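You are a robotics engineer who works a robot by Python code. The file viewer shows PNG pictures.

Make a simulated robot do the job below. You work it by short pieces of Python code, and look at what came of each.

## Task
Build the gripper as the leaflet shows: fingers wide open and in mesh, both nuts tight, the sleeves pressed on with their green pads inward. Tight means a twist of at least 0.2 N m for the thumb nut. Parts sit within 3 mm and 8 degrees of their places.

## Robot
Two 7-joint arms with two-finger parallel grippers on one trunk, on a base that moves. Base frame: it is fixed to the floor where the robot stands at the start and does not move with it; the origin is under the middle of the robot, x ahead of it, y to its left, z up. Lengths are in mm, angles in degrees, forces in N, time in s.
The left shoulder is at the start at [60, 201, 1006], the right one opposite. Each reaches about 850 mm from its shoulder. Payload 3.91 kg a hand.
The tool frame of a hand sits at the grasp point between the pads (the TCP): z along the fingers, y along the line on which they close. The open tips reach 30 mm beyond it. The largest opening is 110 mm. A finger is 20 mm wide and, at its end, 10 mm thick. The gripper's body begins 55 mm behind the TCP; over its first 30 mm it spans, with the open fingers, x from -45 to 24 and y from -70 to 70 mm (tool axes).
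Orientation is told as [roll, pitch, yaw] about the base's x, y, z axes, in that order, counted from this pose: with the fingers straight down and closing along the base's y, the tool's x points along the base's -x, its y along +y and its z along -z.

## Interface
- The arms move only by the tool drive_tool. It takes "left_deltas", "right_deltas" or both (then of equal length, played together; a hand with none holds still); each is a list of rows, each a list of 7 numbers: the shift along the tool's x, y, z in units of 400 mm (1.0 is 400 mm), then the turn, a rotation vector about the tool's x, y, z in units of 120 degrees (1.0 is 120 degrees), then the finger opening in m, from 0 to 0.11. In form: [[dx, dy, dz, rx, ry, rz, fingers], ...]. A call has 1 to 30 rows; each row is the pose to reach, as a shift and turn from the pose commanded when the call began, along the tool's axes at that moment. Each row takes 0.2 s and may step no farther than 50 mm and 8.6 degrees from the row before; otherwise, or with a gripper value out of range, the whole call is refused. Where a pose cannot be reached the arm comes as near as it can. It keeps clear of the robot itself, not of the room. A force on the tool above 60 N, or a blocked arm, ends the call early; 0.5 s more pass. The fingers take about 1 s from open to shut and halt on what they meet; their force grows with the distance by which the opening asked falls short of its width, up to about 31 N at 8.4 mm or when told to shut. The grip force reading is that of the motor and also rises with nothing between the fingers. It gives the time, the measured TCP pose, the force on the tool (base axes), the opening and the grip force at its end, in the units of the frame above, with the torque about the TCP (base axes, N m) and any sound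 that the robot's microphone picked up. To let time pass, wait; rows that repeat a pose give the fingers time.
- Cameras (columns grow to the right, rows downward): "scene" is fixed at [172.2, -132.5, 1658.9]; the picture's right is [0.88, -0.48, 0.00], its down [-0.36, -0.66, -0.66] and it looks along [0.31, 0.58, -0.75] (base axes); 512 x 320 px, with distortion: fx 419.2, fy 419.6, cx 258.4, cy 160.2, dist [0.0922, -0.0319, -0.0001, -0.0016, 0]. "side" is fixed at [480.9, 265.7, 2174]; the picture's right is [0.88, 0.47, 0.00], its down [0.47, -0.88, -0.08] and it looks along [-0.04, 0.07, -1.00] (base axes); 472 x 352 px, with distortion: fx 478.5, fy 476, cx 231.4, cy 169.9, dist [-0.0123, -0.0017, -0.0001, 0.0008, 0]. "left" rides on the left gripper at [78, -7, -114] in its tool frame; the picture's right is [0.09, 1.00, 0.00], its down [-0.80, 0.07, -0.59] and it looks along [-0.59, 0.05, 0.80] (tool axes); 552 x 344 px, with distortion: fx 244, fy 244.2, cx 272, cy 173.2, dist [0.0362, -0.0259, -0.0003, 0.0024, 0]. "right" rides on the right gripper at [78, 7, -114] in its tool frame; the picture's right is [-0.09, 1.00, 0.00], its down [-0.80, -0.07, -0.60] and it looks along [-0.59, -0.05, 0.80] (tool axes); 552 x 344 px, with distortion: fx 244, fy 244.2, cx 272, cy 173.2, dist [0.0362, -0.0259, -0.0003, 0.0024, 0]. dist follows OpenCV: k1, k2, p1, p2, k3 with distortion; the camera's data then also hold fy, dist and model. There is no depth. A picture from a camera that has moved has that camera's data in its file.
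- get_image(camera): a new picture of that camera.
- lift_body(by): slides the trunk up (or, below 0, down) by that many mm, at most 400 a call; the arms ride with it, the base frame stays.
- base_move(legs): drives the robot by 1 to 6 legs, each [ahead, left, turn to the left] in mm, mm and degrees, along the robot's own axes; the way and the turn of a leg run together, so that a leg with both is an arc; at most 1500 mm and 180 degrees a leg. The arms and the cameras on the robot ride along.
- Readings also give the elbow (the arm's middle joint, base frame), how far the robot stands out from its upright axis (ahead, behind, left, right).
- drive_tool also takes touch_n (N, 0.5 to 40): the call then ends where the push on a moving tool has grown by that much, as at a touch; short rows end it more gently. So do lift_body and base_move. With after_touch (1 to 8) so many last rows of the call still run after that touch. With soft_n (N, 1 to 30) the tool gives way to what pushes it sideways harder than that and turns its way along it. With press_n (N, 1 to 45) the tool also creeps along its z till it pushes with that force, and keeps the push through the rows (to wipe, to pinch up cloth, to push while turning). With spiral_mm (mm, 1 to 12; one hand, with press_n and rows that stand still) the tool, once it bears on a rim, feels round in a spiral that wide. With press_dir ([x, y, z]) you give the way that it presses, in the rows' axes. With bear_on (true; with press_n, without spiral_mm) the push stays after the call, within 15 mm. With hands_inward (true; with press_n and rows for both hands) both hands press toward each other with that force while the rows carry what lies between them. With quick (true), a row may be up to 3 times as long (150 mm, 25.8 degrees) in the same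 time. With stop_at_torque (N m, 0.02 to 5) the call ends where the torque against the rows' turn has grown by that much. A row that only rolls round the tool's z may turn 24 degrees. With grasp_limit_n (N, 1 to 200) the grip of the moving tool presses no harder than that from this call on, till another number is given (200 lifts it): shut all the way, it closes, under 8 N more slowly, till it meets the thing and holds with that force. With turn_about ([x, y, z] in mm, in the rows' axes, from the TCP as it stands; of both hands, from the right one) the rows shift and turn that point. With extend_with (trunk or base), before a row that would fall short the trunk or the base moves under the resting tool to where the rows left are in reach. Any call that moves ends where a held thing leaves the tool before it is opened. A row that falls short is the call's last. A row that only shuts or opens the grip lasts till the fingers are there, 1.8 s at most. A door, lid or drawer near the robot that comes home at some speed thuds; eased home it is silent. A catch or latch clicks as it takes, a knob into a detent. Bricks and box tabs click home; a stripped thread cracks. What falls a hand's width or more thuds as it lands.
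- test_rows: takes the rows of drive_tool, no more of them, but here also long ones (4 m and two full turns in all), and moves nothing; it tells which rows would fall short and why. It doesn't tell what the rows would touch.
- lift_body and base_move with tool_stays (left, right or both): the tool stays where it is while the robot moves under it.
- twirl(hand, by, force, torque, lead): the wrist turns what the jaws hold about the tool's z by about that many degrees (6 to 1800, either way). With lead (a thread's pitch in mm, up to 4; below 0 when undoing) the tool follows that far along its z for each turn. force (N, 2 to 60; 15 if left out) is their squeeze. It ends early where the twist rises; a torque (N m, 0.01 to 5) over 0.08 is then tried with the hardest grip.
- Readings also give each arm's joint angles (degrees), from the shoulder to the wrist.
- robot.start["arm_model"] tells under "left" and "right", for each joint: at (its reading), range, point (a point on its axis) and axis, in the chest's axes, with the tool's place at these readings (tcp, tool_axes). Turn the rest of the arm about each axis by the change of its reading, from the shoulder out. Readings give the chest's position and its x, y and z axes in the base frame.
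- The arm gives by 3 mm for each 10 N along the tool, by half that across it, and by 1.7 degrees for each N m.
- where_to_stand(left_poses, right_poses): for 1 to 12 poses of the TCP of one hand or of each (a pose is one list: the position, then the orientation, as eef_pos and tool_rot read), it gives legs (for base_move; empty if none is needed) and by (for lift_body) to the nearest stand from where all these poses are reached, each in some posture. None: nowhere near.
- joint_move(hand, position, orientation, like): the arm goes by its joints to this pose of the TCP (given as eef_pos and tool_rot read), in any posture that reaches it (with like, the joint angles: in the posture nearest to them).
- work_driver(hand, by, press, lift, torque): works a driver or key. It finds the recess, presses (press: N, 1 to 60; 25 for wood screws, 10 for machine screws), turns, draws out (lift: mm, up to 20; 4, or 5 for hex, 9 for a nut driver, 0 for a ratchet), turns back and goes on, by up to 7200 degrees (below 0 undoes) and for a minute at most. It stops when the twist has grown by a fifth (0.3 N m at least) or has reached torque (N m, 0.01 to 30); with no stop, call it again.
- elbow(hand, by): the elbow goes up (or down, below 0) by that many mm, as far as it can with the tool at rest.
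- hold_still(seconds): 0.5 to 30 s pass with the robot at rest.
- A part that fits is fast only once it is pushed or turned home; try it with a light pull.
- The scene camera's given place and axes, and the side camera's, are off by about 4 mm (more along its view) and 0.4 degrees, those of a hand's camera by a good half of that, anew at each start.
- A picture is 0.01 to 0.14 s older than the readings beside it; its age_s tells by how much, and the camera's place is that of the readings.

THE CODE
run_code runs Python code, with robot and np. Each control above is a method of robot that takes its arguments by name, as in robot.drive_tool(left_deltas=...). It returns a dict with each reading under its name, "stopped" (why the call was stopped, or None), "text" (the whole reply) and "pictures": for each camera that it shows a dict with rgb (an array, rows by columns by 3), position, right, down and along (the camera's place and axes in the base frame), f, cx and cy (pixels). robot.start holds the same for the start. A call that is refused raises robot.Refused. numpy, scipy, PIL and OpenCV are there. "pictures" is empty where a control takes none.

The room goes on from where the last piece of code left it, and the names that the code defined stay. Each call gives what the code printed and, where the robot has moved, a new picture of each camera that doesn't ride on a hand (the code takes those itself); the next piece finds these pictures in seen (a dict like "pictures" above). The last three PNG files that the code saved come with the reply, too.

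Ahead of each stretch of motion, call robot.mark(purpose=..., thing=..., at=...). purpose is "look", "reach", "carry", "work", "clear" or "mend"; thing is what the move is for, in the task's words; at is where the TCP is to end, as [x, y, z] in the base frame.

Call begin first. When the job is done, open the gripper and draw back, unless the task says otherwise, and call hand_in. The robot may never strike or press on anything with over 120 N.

Request:
begin()

```text
The code runs in /workdir/runs/start0.
t: 0.0
left_eef_pos: [344.5, 404.1, 1071.7]
left_tool_rot: [0.0, 0.1, 0.0]
left_wrist_force: [0.1, 0.0, 0.3]
left_torque: [-0.01, 0.03, 0.0]
left_gripper_width: 110.2
left_finger_force: 0.1
left_joint angles: [18.8, -2.2, -0.1, 94.7, -19.2, 81.3, -17.0]
left_elbow: [47.8, 311.6, 1323.9]
right_eef_pos: [306.7, 44.8, 1111.0]
right_tool_rot: [-0.1, 0.0, -0.1]
right_wrist_force: [0.7, -0.7, -0.5]
right_torque: [0.0, 0.0, 0.01]
right_gripper_width: 110.1
right_finger_force: 0.1
right_joint angles: [-44.1, 21.9, 13.3, 88.6, -15.6, 87.4, 60.4]
right_elbow: [151.6, -229.6, 1331.7]
trunk travel left (down, up): [-450.0, 140.0]
robot x, y, heading: [-1.7, -0.6, 0.1]
stands out: [390.0, 287.0, 474.0, 298.0]
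chest position: [1.3, 0.6, 1005.1]
chest axes: [[1.0, 0.0, -0.0011], [0.0, 1.0, -0.0009], [0.0011, 0.0009, 1.0]]
at 0 s; pictures: scene, side
```

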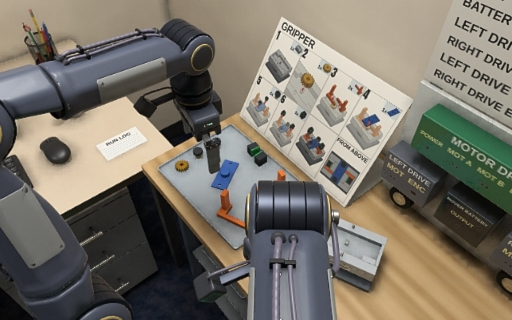

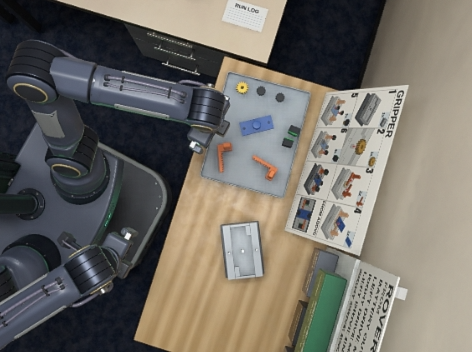

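```python
from PIL import Image
import cv2, json
print(robot.start.keys())
print(json.dumps(robot.start["arm_model"], default=str)[:3000])
def save(p, name, s=3, box=None):
    im = Image.fromarray(np.asarray(p['rgb']).astype(np.uint8))
    if box: im = im.crop(box)
    im = im.resize((int(im.width*s), int(im.height*s)), Image.LANCZOS)
    im.save(name)
P={}
for c in ['scene','side','left','right']:
    r = robot.get_image(camera=c)
    P[c]=r['pictures'][c]
    print(c, {k:v for k,v in P[c].items() if k!='rgb'})
save(P['scene'],'scene.png',3)
save(P['left'],'left.png',2.5)
save(P['right'],'right.png',2.5)
```

```text
dict_keys(['stopped', 'text', 't', 'left_eef_pos', 'left_tool_rot', 'left_wrist_force', 'left_torque', 'left_gripper_width', 'left_finger_force', 'left_joint angles', 'left_elbow', 'right_eef_pos', 'right_tool_rot', 'right_wrist_force', 'right_torque', 'right_gripper_width', 'right_finger_force', 'right_joint angles', 'right_elbow', 'trunk travel left (down, up)', 'robot x, y, heading', 'stands out', 'chest position', 'chest axes', 'pictures', 'arm_model'])
{"left": {"at": [18.79, -2.23, -0.06, 94.72, -19.17, 81.28, -16.97], "range": [[-129.0, 129.0], [-84.0, 118.0], [-147.0, 147.0], [2.0, 152.0], [-164.0, 164.0], [-115.0, 115.0], [-172.0, 172.0]], "point": [[59.1, 145.5, -150.8], [58.9, 200.5, 0.5], [55.1, 234.0, 96.1], [46.1, 312.1, 319.3], [140.5, 340.9, 304.3], [341.2, 402.1, 272.4], [341.2, 402.2, 202.4]], "axis": [[-0.001, 0.3421, 0.9397], [-0.3218, 0.8896, -0.3242], [0.0378, -0.33, -0.9432], [-0.3229, 0.8892, -0.3241], [-0.9456, -0.2885, 0.1503], [-0.2918, 0.9565, 0.0006], [-0.0011, -0.0009, 1.0]], "slides": [false, false, false, false, false, false, false], "tcp": [341.4, 402.3, 67.4], "tool_axes": [[-1.0, 0.0, -0.0011], [0.0, 1.0, 0.0009], [0.0011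, 0.0009, -1.0]]}, "right": {"at": [-44.15, 21.89, 13.33, 88.57, -15.63, 87.45, 60.39], "range": [[-129.0, 129.0], [-84.0, 118.0], [-147.0, 147.0], [2.0, 152.0], [-164.0, 164.0], [-115.0, 115.0], [-172.0, 172.0]], "point": [[59.1, -147.0, -151.0], [58.9, -202.3, 0.1], [85.9, -209.9, 97.5], [149.0, -227.7, 324.9], [198.3, -141.0, 320.6], [303.1, 43.3, 311.4], [303.1, 43.4, 241.4]], "axis": [[0.001, 0.3437, -0.9391], [-0.6968, 0.6738, 0.2459], [0.2665, -0.0751, 0.9609], [-0.8316, 0.4862, 0.2686], [0.4938, 0.8685, -0.0432], [-0.8693, 0.4943, -0.0006], [0.0012, 0.0009, -1.0]], "slides": [false, false, false, false, false, false, false], "tcp": [303.3, 43.5, 106.4], "tool_axes": [[-1.0, 0.0001, -0.0012], [0.0001, 1.0, 0.0009], [0.0012, 0.0009, -1.0]]}}
scene {'position': array([ 172.2, -132.5, 1658.9]), 'right': array([ 0.879 , -0.4768,  0.    ]), 'down': array([-0.3592, -0.6621, -0.6577]), 'along': array([ 0.3136,  0.5781, -0.7533]), 'f': 419.2, 'cx': 258.4, 'cy': 160.2, 'fy': 419.6, 'dist': array([ 0.0922, -0.0319, -0.0001, -0.0016,  0.    ]), 'model': 'radial', 'age_s': 0.034}
side {'position': array([ 480.9,  265.7, 2174. ]), 'right': array([0.8832, 0.4689, 0.    ]), 'down': array([ 0.4675, -0.8805, -0.078 ]), 'along': array([-0.0366,  0.0689, -0.997 ]), 'f': 478.5, 'cx': 231.4, 'cy': 169.9, 'fy': 476.0, 'dist': array([-0.0123, -0.0017, -0.0001,  0.0008,  0.    ]), 'model': 'radial', 'age_s': 0.044}
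left {'position': array([ 265.2,  397.2, 1185.3]), 'right': array([-0.0872,  0.9962, -0.0016]), 'down': array([0.8013, 0.071 , 0.594 ]), 'along': array([ 0.5918,  0.0505, -0.8045]), 'f': 244.0, 'cx': 272.0, 'cy': 173.2, 'fy': 244.2, 'dist': array([ 0.0362, -0.0259, -0.0003,  0.0024,  0.    ]), 'model': 'radial', 'age_s': 0.032}
right {'position': array([ 228.4,   53.1, 1225.8]), 'right': array([ 0.0885,  0.9961, -0.0029]), 'down': array([ 0.8017, -0.0695,  0.5937]), 'along': array([ 0.5912, -0.0548, -0.8047]), 'f': 244.0, 'cx': 272.0, 'cy': 173.2, 'fy': 244.2, 'dist': array([ 0.0362, -0.0259, -0.0003,  0.0024,  0.    ]), 'model': 'radial', 'age_s': 0.032}
at 0 s; pictures: scene.png, left.png, right.png
```

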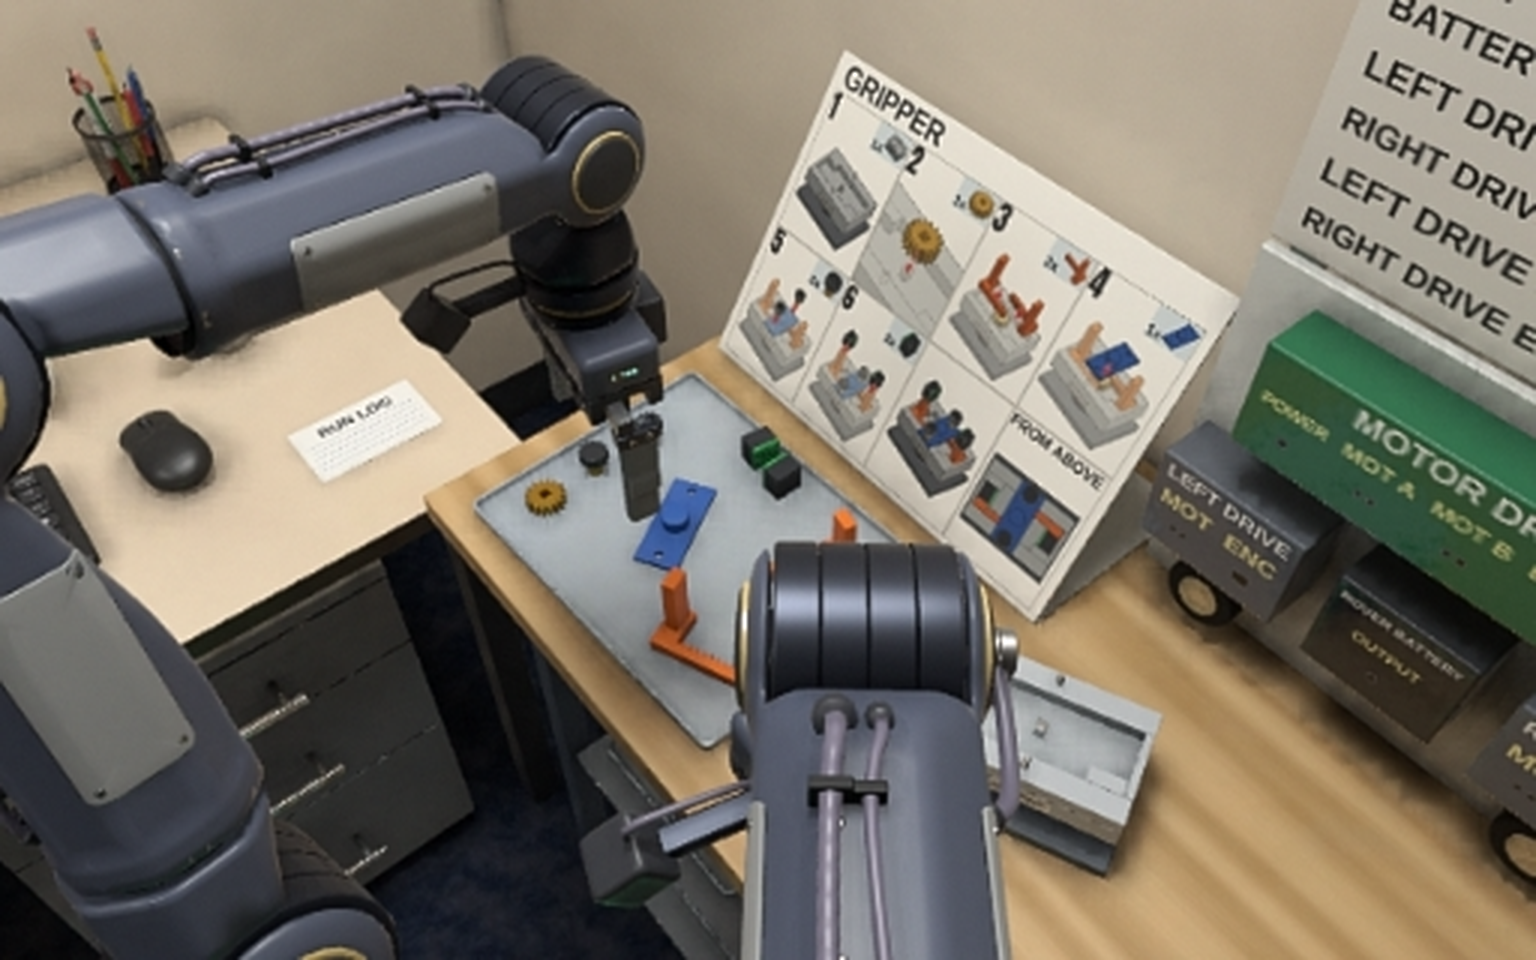

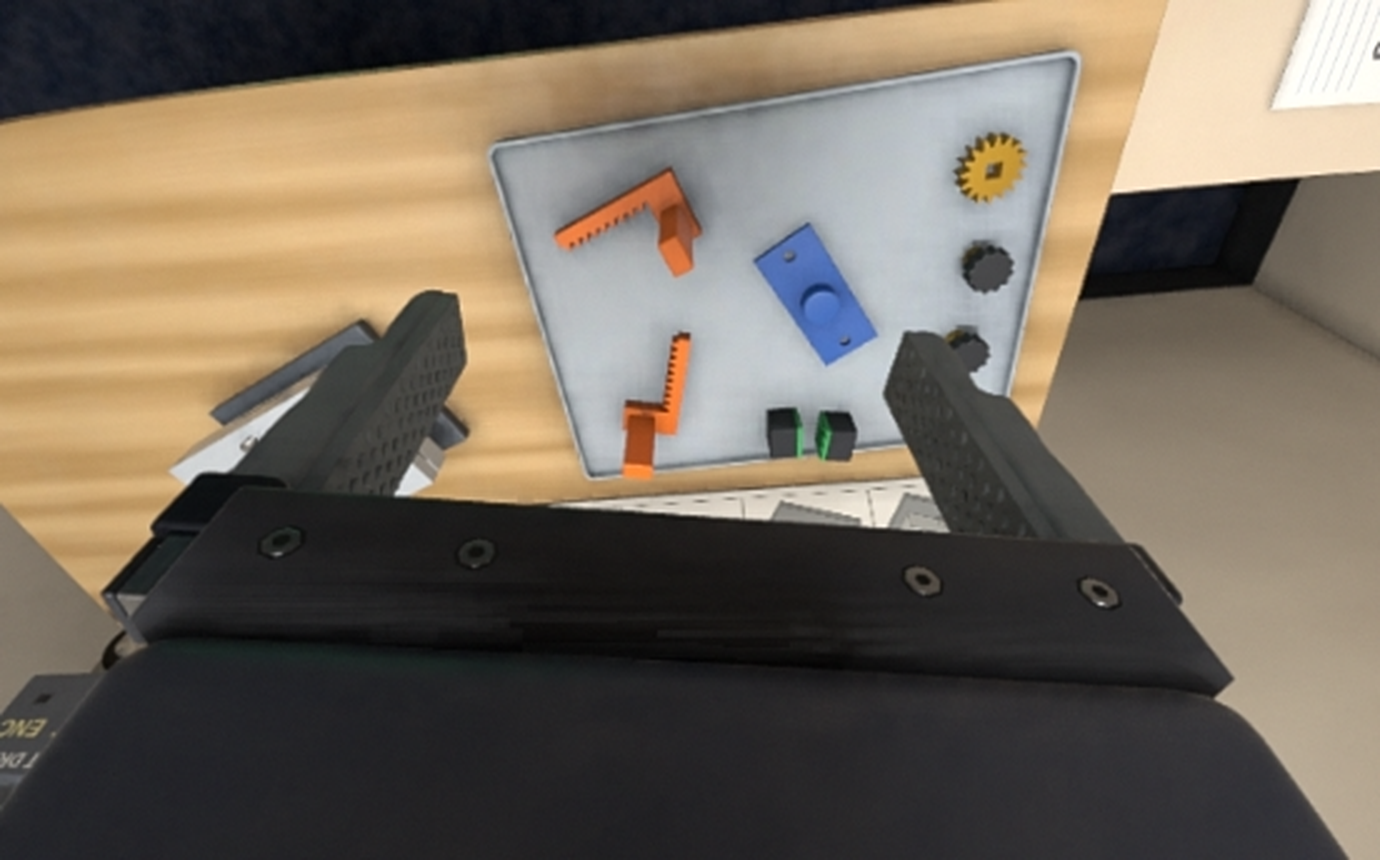

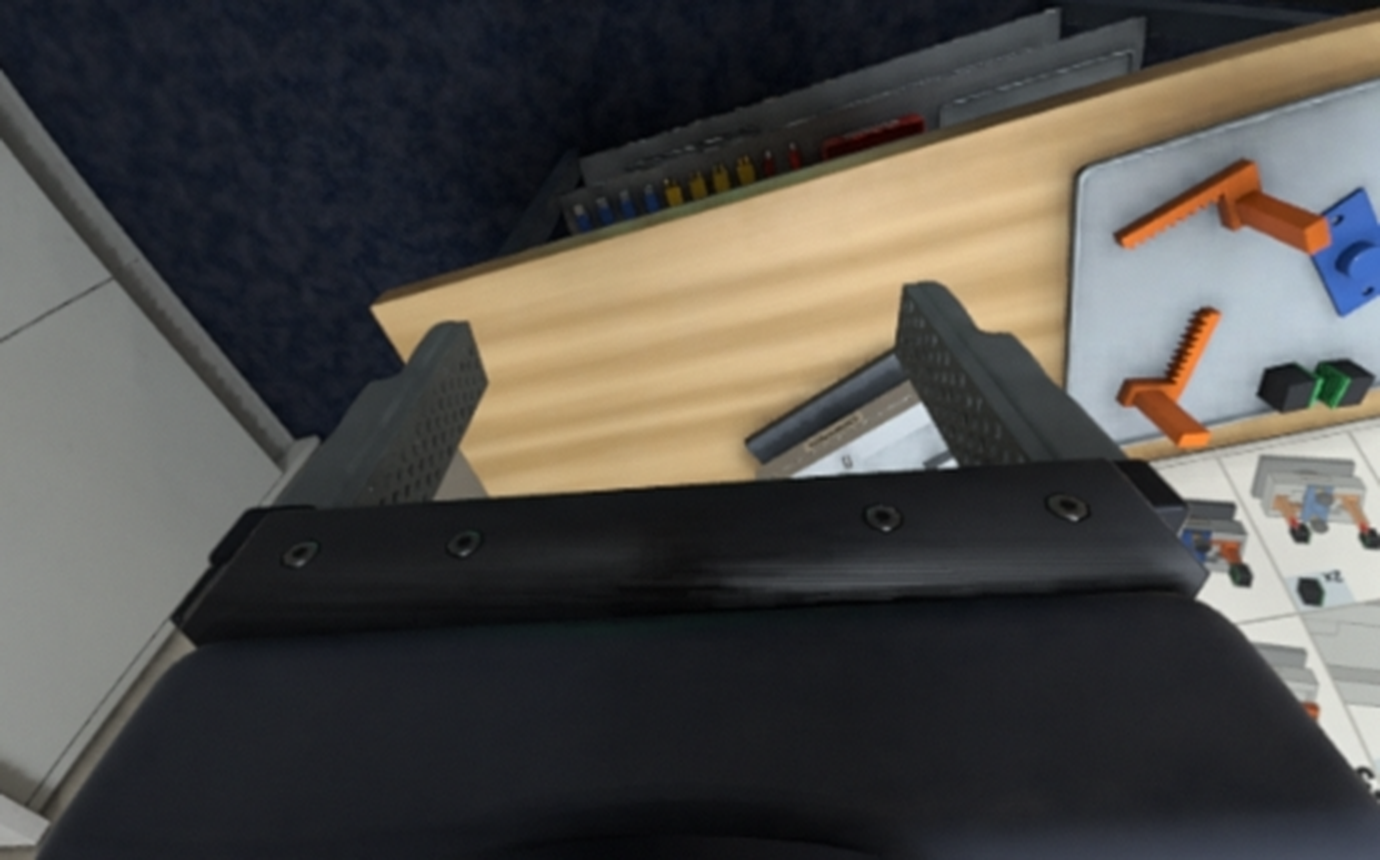

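```python
save(P['scene'],'a.png',8,(235,10,420,210))
save(P['side'],'b.png',7,(280,75,415,265))
save(P['side'],'c.png',6,(185,60,325,290))
```

```text
at 0 s; pictures: a.png, b.png, c.png
```

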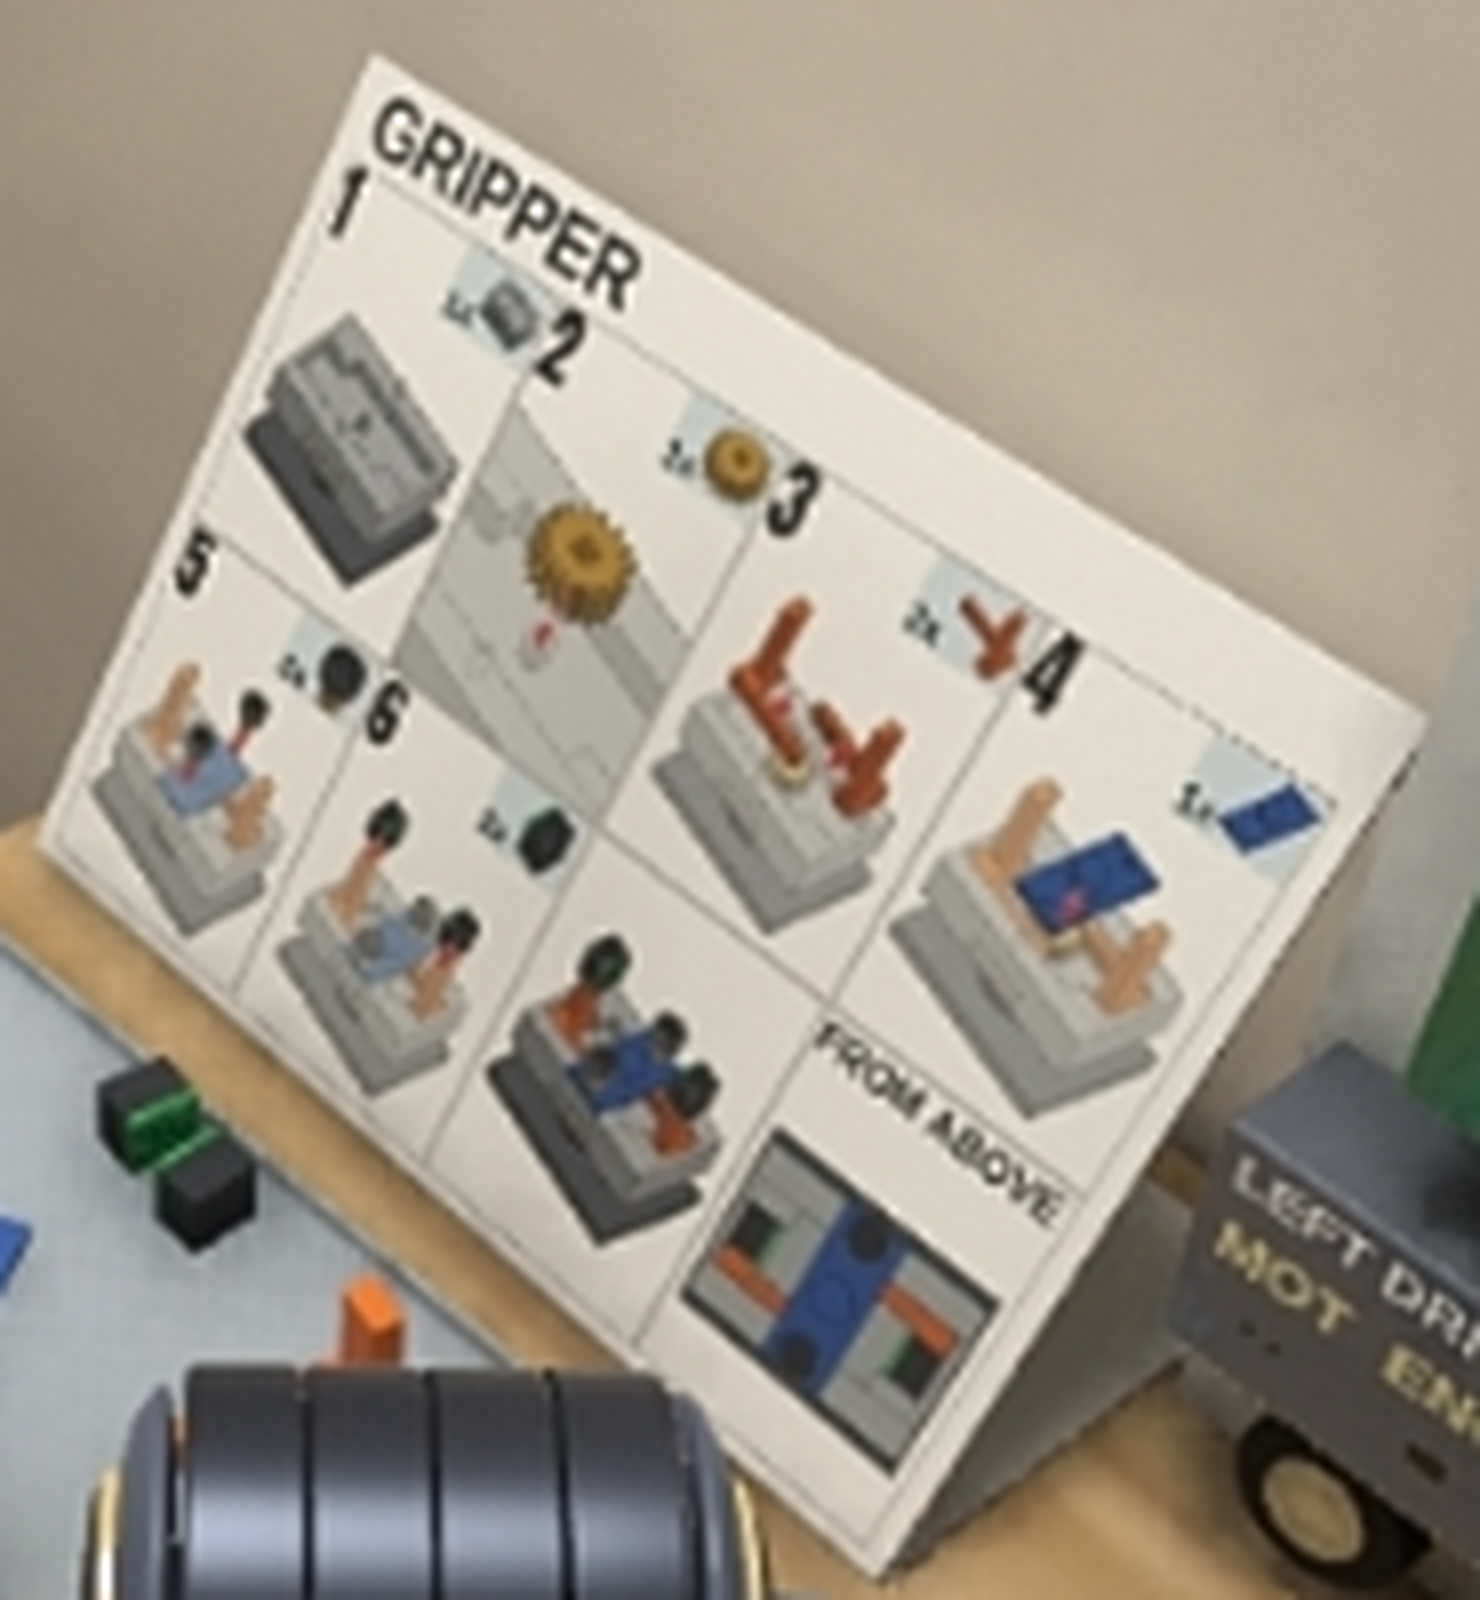

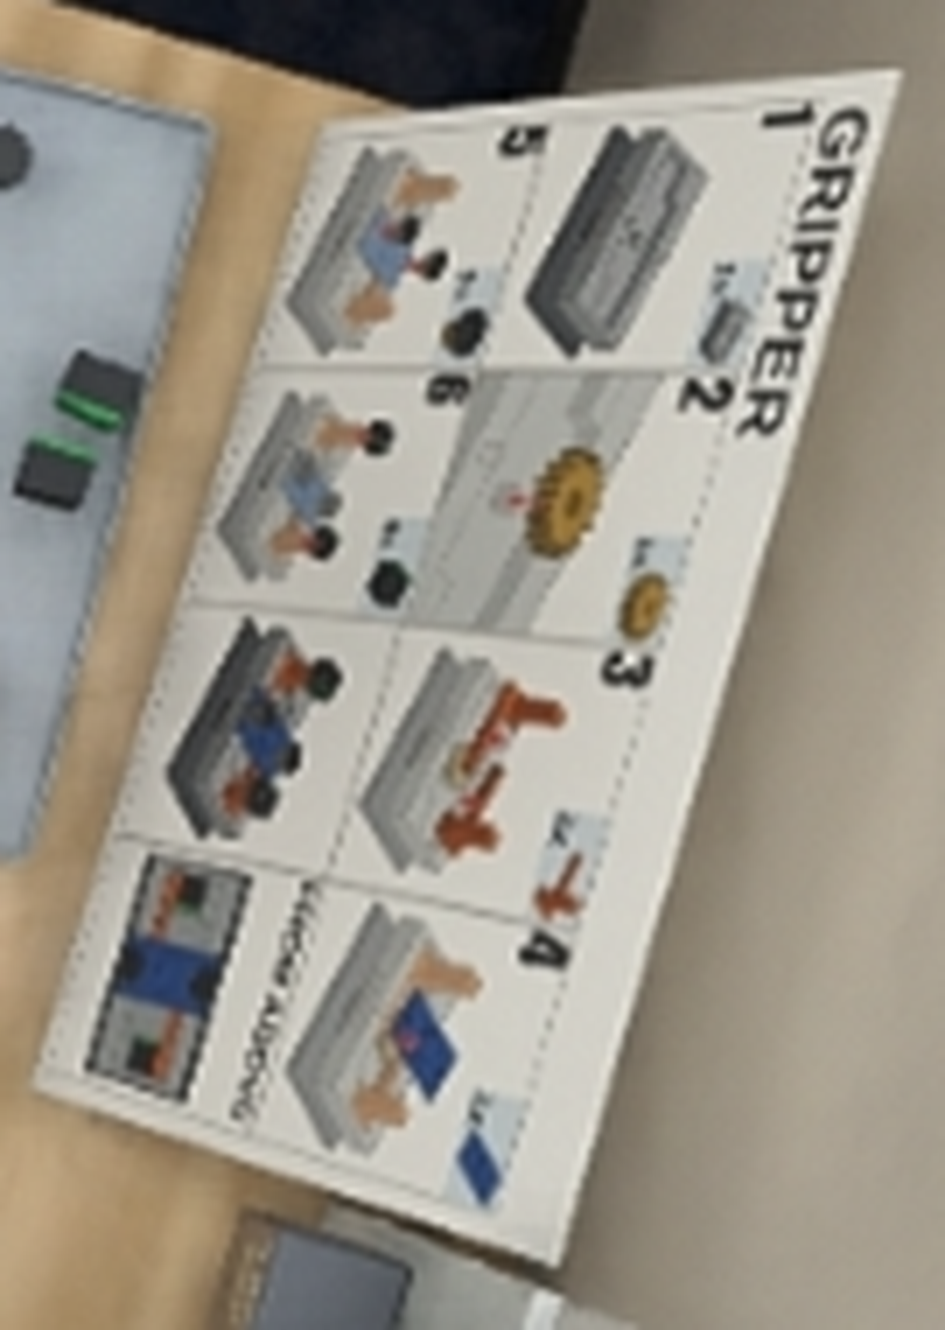

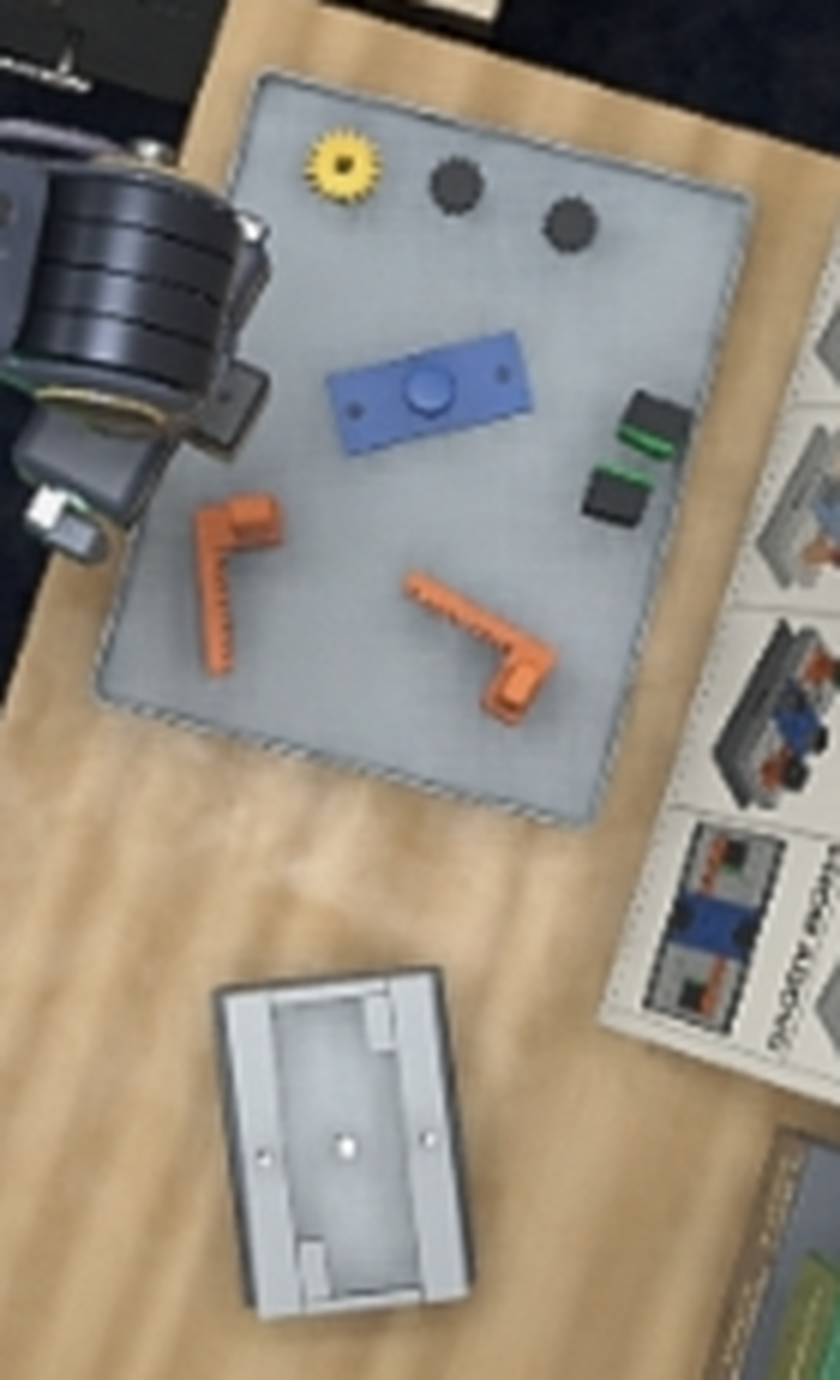

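```python
from scipy.spatial.transform import Rotation as Rot
from scipy.optimize import least_squares
def camR(p):
    R=np.array([p['right'],p['down'],p['along']],float)
    U,_,Vt=np.linalg.svd(R); return U@Vt
def K(p): return np.array([[p['f'],0,p['cx']],[0,p['fy'],p['cy']],[0,0,1.]])
def ray(p,uv):
    n=cv2.undistortPointsIter(np.array([[uv]],float),K(p),np.array(p['dist'],float),None,None,(3,50,1e-9))[0,0]
    d=camR(p).T@np.array([n[0],n[1],1.]); return np.array(p['position'],float),d/np.linalg.norm(d)
def proj(p,X):
    X=np.atleast_2d(np.array(X,float)); Xc=(X-p['position'])@camR(p).T
    uv,_=cv2.projectPoints(Xc.reshape(-1,1,3),np.zeros(3),np.zeros(3),K(p),np.array(p['dist'],float))
    return uv.reshape(-1,2)
def onz(p,uv,z):
    o,d=ray(p,uv); return o+d*(z-o[2])/d[2]
def tri(obs):
    A=np.zeros((3,3));b=np.zeros(3)
    for p,uv in obs:
        o,d=ray(p,uv); M=np.eye(3)-np.outer(d,d); A+=M;b+=M@o
    X=np.linalg.solve(A,b)
    return X,[np.round(proj(p,X)[0]-np.array(uv),1) for p,uv in obs]
def crop(p,name,box,s,grid=10,marks=None,gain=1.0):
    im=np.asarray(p['rgb']).astype(np.uint8)
    x0,y0,x1,y1=box
    c=im[y0:y1,x0:x1]
    c=cv2.resize(c,None,fx=s,fy=s,interpolation=cv2.INTER_CUBIC)
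    if gain!=1.0: c=np.clip(255*(c/255.)**(1/gain),0,255).astype(np.uint8)
    c=np.ascontiguousarray(c)
    T=lambda u,v:(int(round((u-x0+0.5)*s-0.5)),int(round((v-y0+0.5)*s-0.5)))
    if grid:
        for u in range((x0//grid+1)*grid,x1,grid):
            X=T(u,y0)[0]; cv2.line(c,(X,0),(X,8),(255,255,0),1); cv2.putText(c,str(u),(X-12,20),0,0.4,(255,255,0),1)
            for v in range((y0//grid+1)*grid,y1,grid):
                cv2.circle(c,T(u,v),1,(0,255,255),-1)
        for v in range((y0//grid+1)*grid,y1,grid):
            Y=T(x0,v)[1]; cv2.line(c,(0,Y),(8,Y),(255,255,0),1); cv2.putText(c,str(v),(10,Y+4),0,0.4,(255,255,0),1)
    if marks is not None:
        for m in marks:
            m=np.atleast_2d(m)
            if len(m)==1: cv2.drawMarker(c,T(*m[0]),(255,0,0),cv2.MARKER_CROSS,10,1)
            else: cv2.polylines(c,[np.array([T(*q) for q in m],np.int32)],False,(255,0,0),1,cv2.LINE_AA)
    if name: Image.fromarray(c).save(name)
    return c
P0=P
np.set_printoptions(precision=2,suppress=True)
# rough picks
S=lambda x,y:((x+.5)/6-.5+185,(y+.5)/6-.5+60)
L=lambda x,y:((x+.5)/2.5-.5,(y+.5)/2.5-.5)
C=lambda x,y:((x+.5)/3-.5,(y+.5)/3-.5)
print('gear',tri([(P['side'],S(343,165)),(P['left'],L(994,170)),(P['scene'],C(545,494))]))
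print('nut1',tri([(P['side'],S(457,185)),(P['left'],L(990,269)),(P['scene'],C(593,452))]))
print('knob',tri([(P['side'],S(430,390)),(P['left'],L(821,305)),(P['scene'],C(676,515)),(P['right'],L(1366,262))]))
print('hole1',tri([(P['side'],S(354,410)),(P['left'],L(789,256)),(P['scene'],C(658,555)),(P['right'],L(1337,219))]))
print('hole2',tri([(P['side'],S(503,373)),(P['left'],L(845,341)),(P['scene'],C(692,490)),(P['right'],L(1369,292))]))
print('f1 top',tri([(P['side'],S(254,514)),(P['left'],L(677,255)),(P['scene'],C(673,577)),(P['right'],L(1316,235))]))
print('f2 top',tri([(P['side'],S(519,683)),(P['left'],L(638,463)),(P['scene'],C(845,517)),(P['right'],L(1192,438))]))
print('shaft',tri([(P['side'],S(346,1146)),(P['scene'],C(1042,724))]))
print('stud far',tri([(P['side'],S(429,1138)),(P['scene'],C(1061,678))]))
print('stud near',tri([(P['side'],S(264,1157)),(P['scene'],C(1026,760)),(P['right'],L(846,465))]))
print('tray c',tri([(P['side'],S(262,72)),(P['left'],L(1078,52)),(P['scene'],C(475,505))]))
crop(P['scene'],'a.png',(320,205,400,300),12)
crop(P['left'],'b.png',(210,40,420,200),7)
crop(P['side'],'c.png',(210,212,275,287),14)
```

```text
gear (array([339.05, 584.33, 822.57]), [array([-1.9, -0.8]), array([4.4, 2.9]), array([2.2, 1.8])])
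nut1 (array([392.12, 599.85, 832.07]), [array([-1.9, -1.1]), array([4.4, 3.2]), array([2.3, 2.3])])
knob (array([427.57, 508.32, 817.36]), [array([-1.6, -0.8]), array([3.8, 1.8]), array([2. , 3.4]), array([2.2, 1.8])])
hole1 (array([399.39, 483.41, 807.69]), [array([-1.7, -0.5]), array([4.1, 1. ]), array([2.5, 3.2]), array([3. , 1.8])])
hole2 (array([455.32, 533.48, 808.67]), [array([-1.3, -0.5]), array([3.9, 1.3]), array([2.2, 3.4]), array([2.7, 1.6])])
f1 top (array([382.95, 410.34, 872.21]), [array([-2.3, -1.3]), array([4.1, 2.6]), array([2.6, 3.7]), array([3.3, 2.5])])
f2 top (array([528.31, 397.5 , 871.51]), [array([-1.7, -0.7]), array([3.9, 2.9]), array([2.1, 4.4]), array([3.2, 1.7])])
shaft (array([558.68, 178.55, 874.21]), [array([-0.5, -1.4]), array([1.9, 0.3])])
stud far (array([589.34, 199.48, 881.81]), [array([-0.5, -1.3]), array([1.8, 0.3])])
stud near (array([529.39, 155.47, 873.61]), [array([-0.5, -0.8]), array([2.4, 3.2]), array([3.6, 1. ])])
tray c (array([282.19, 608.11, 815.23]), [array([-2. , -0.7]), array([4.4, 3.7]), array([1.9, 1.8])])
at 0 s; pictures: a.png, b.png, c.png
```

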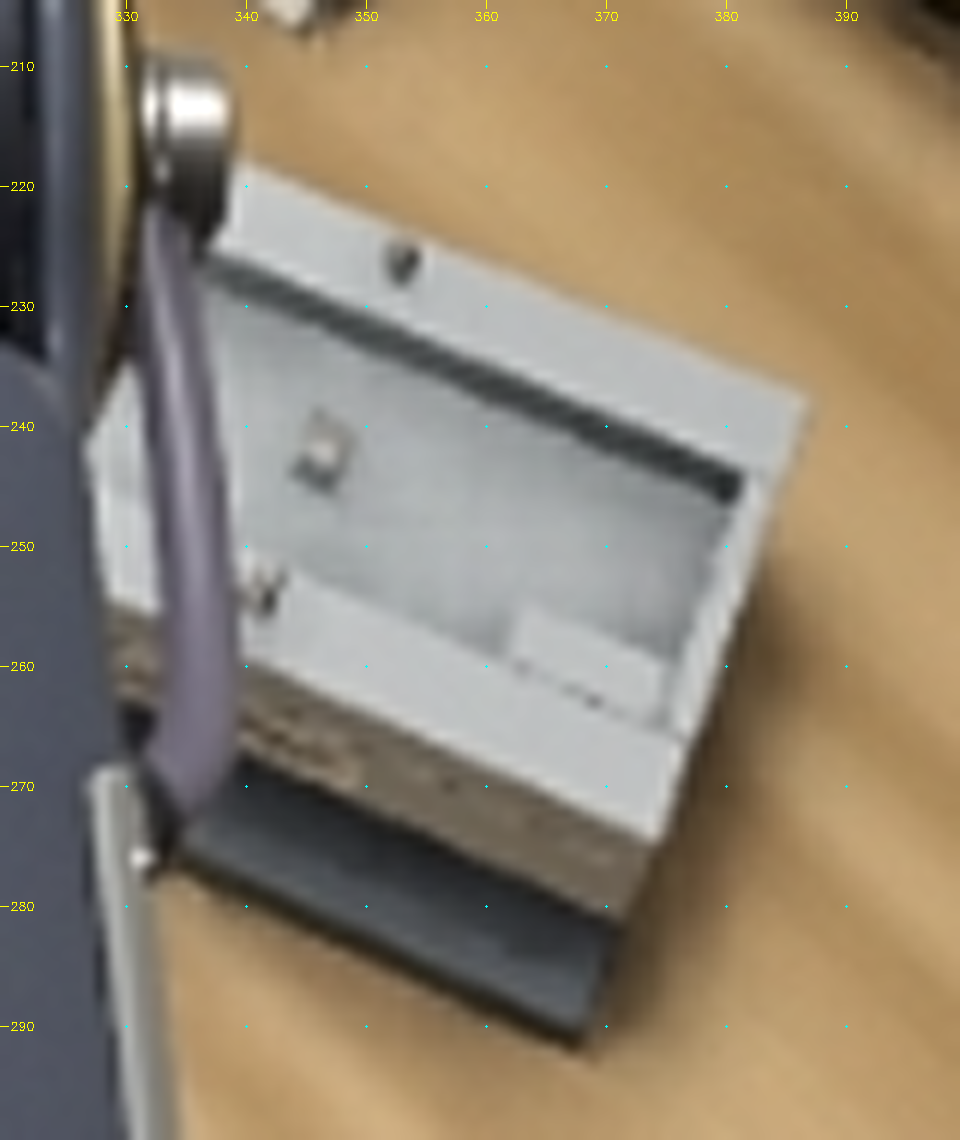

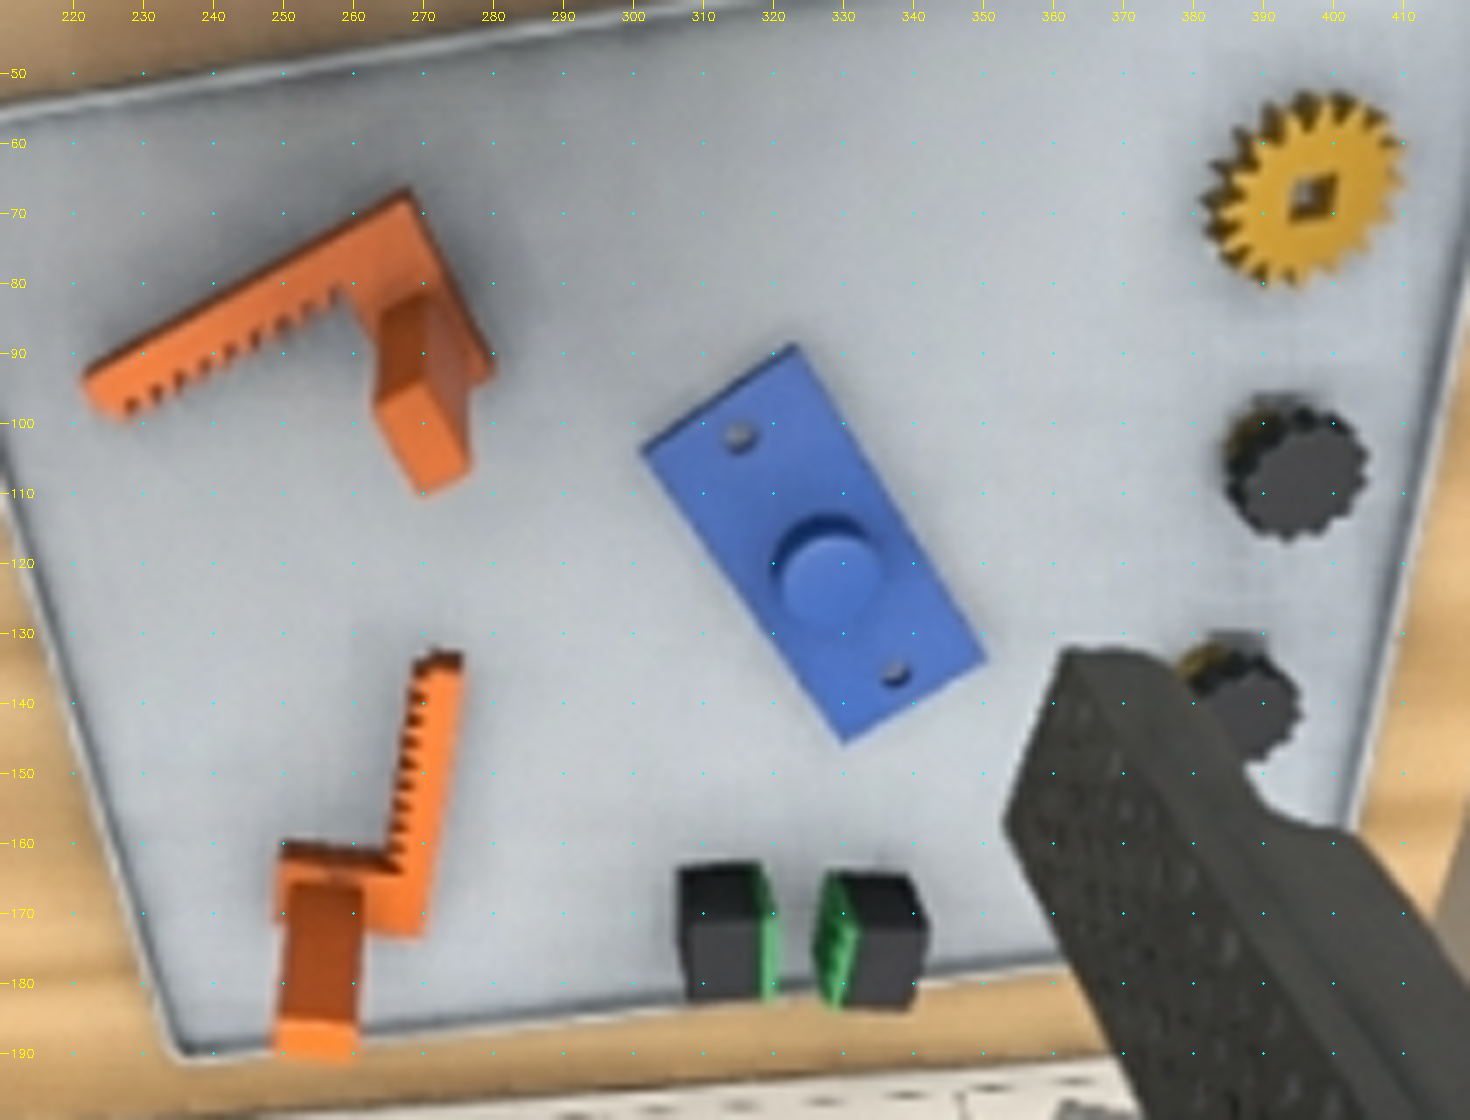

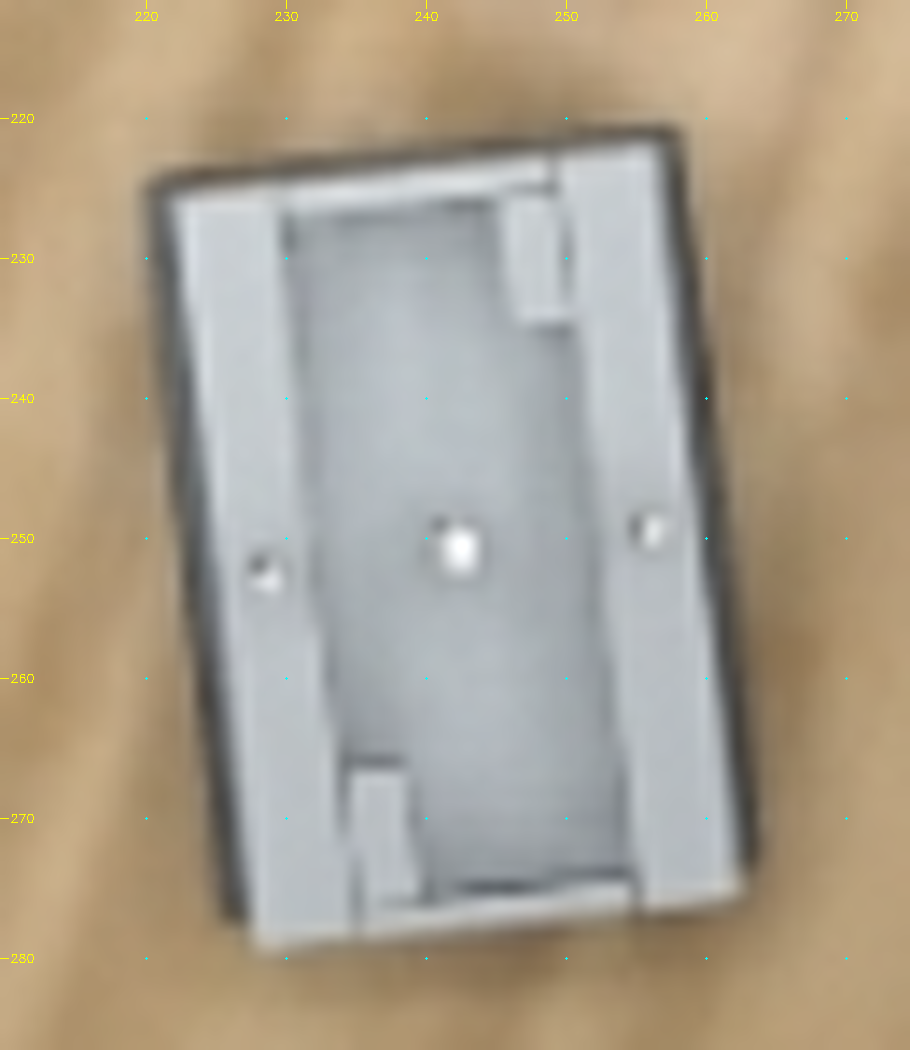

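```python
def Rz(a):
    a=np.radians(a); return np.array([[np.cos(a),-np.sin(a),0],[np.sin(a),np.cos(a),0],[0,0,1]])
def ortho(p,c,yaw,w,h,s,name=None,grid=10,gain=1.0,polys=None,R=None):
    # picture right = local -y ; picture up = local +x  (seen from above). c=(x,y,z); w along y, h along x
    W=int(w*s);H=int(h*s)
    jj,ii=np.meshgrid(np.arange(W),np.arange(H))
    ly=-(jj+.5-W/2)/s; lx=-(ii+.5-H/2)/s
    RR=Rz(yaw) if R is None else R
    X=np.stack([lx,ly,0*lx],-1).reshape(-1,3)@RR.T+np.array(c,float)
    uv=fproj(p,X).reshape(H,W,2).astype(np.float32)
    o=cv2.remap(np.asarray(p['rgb']).astype(np.uint8),uv[...,0],uv[...,1],cv2.INTER_CUBIC)
    if gain!=1.0: o=np.clip(255*(o/255.)**(1/gain),0,255).astype(np.uint8)
    T=lambda x,y:(int(round(W/2-y*s-.5)),int(round(H/2-x*s-.5)))
    if grid:
        for x in np.arange(-(h//2//grid)*grid,h/2,grid):
            cv2.putText(o,str(int(x)),(2,T(x,0)[1]+4),0,0.4,(255,0,255),1)
            for y in np.arange(-(w//2//grid)*grid,w/2,grid):
                cv2.circle(o,T(x,y),1,(255,0,255),-1)
        for y in np.arange(-(w//2//grid)*grid,w/2,grid):
            cv2.putText(o,str(int(y)),(T(0,y)[0]-10,12),0,0.4,(255,0,255),1)
    if polys is not None:
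        for q in polys:
            cv2.polylines(o,[np.array([(np.array([W/2-b*s-.5,H/2-a*s-.5])*16) for a,b in np.array(q)[:,:2]]).round().astype(np.int32)],True,(255,0,0),1,cv2.LINE_AA,4)
    if name: Image.fromarray(o).save(name)
    return o
def fproj(p,X):
    Xc=(np.atleast_2d(X)-p['position'])@camR(p).T
    x=Xc[:,0]/Xc[:,2];y=Xc[:,1]/Xc[:,2];r2=x*x+y*y
    k1,k2,p1,p2,k3=p['dist']; f=1+k1*r2+k2*r2*r2+k3*r2**3
    xd=x*f+2*p1*x*y+p2*(r2+2*x*x); yd=y*f+p1*(r2+2*y*y)+2*p2*x*y
    return np.stack([p['f']*xd+p['cx'],p['fy']*yd+p['cy']],-1)
# average several frames to cut the grain
def grab(cam,n=4):
    ps=[robot.get_image(camera=cam)['pictures'][cam] for i in range(n)]
    p=dict(ps[-1]); p['rgb']=np.mean([np.asarray(q['rgb'],float) for q in ps],0)
    p['sd']=np.std([np.asarray(q['rgb'],float) for q in ps],0).mean()
    return p
P0={c:grab(c) for c in ['scene','side','left','right']}
print({c:P0[c]['sd'] for c in P0})
ortho(P0['left'],(430,490,815),0,320,320,4,'a.png',20)
ortho(P0['left'],(336,580,820),0,90,90,11,'b.png',10)
a=ortho(P0['side'],(559,178,870),35,170,120,6,None,10)
b=ortho(P0['scene'],(559,178,870),35,170,120,6,None,10)
Image.fromarray(np.vstack([a,b])).save('c.png')
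print(robot.get_image(camera='left')['text'])
```

```text
{'scene': np.float64(0.6147922573108159), 'side': np.float64(0.603125523509998), 'left': np.float64(1.7146107573609404), 'right': np.float64(2.7967827442608666)}
taken
at 0 s; pictures: a.png, b.png, c.png
```

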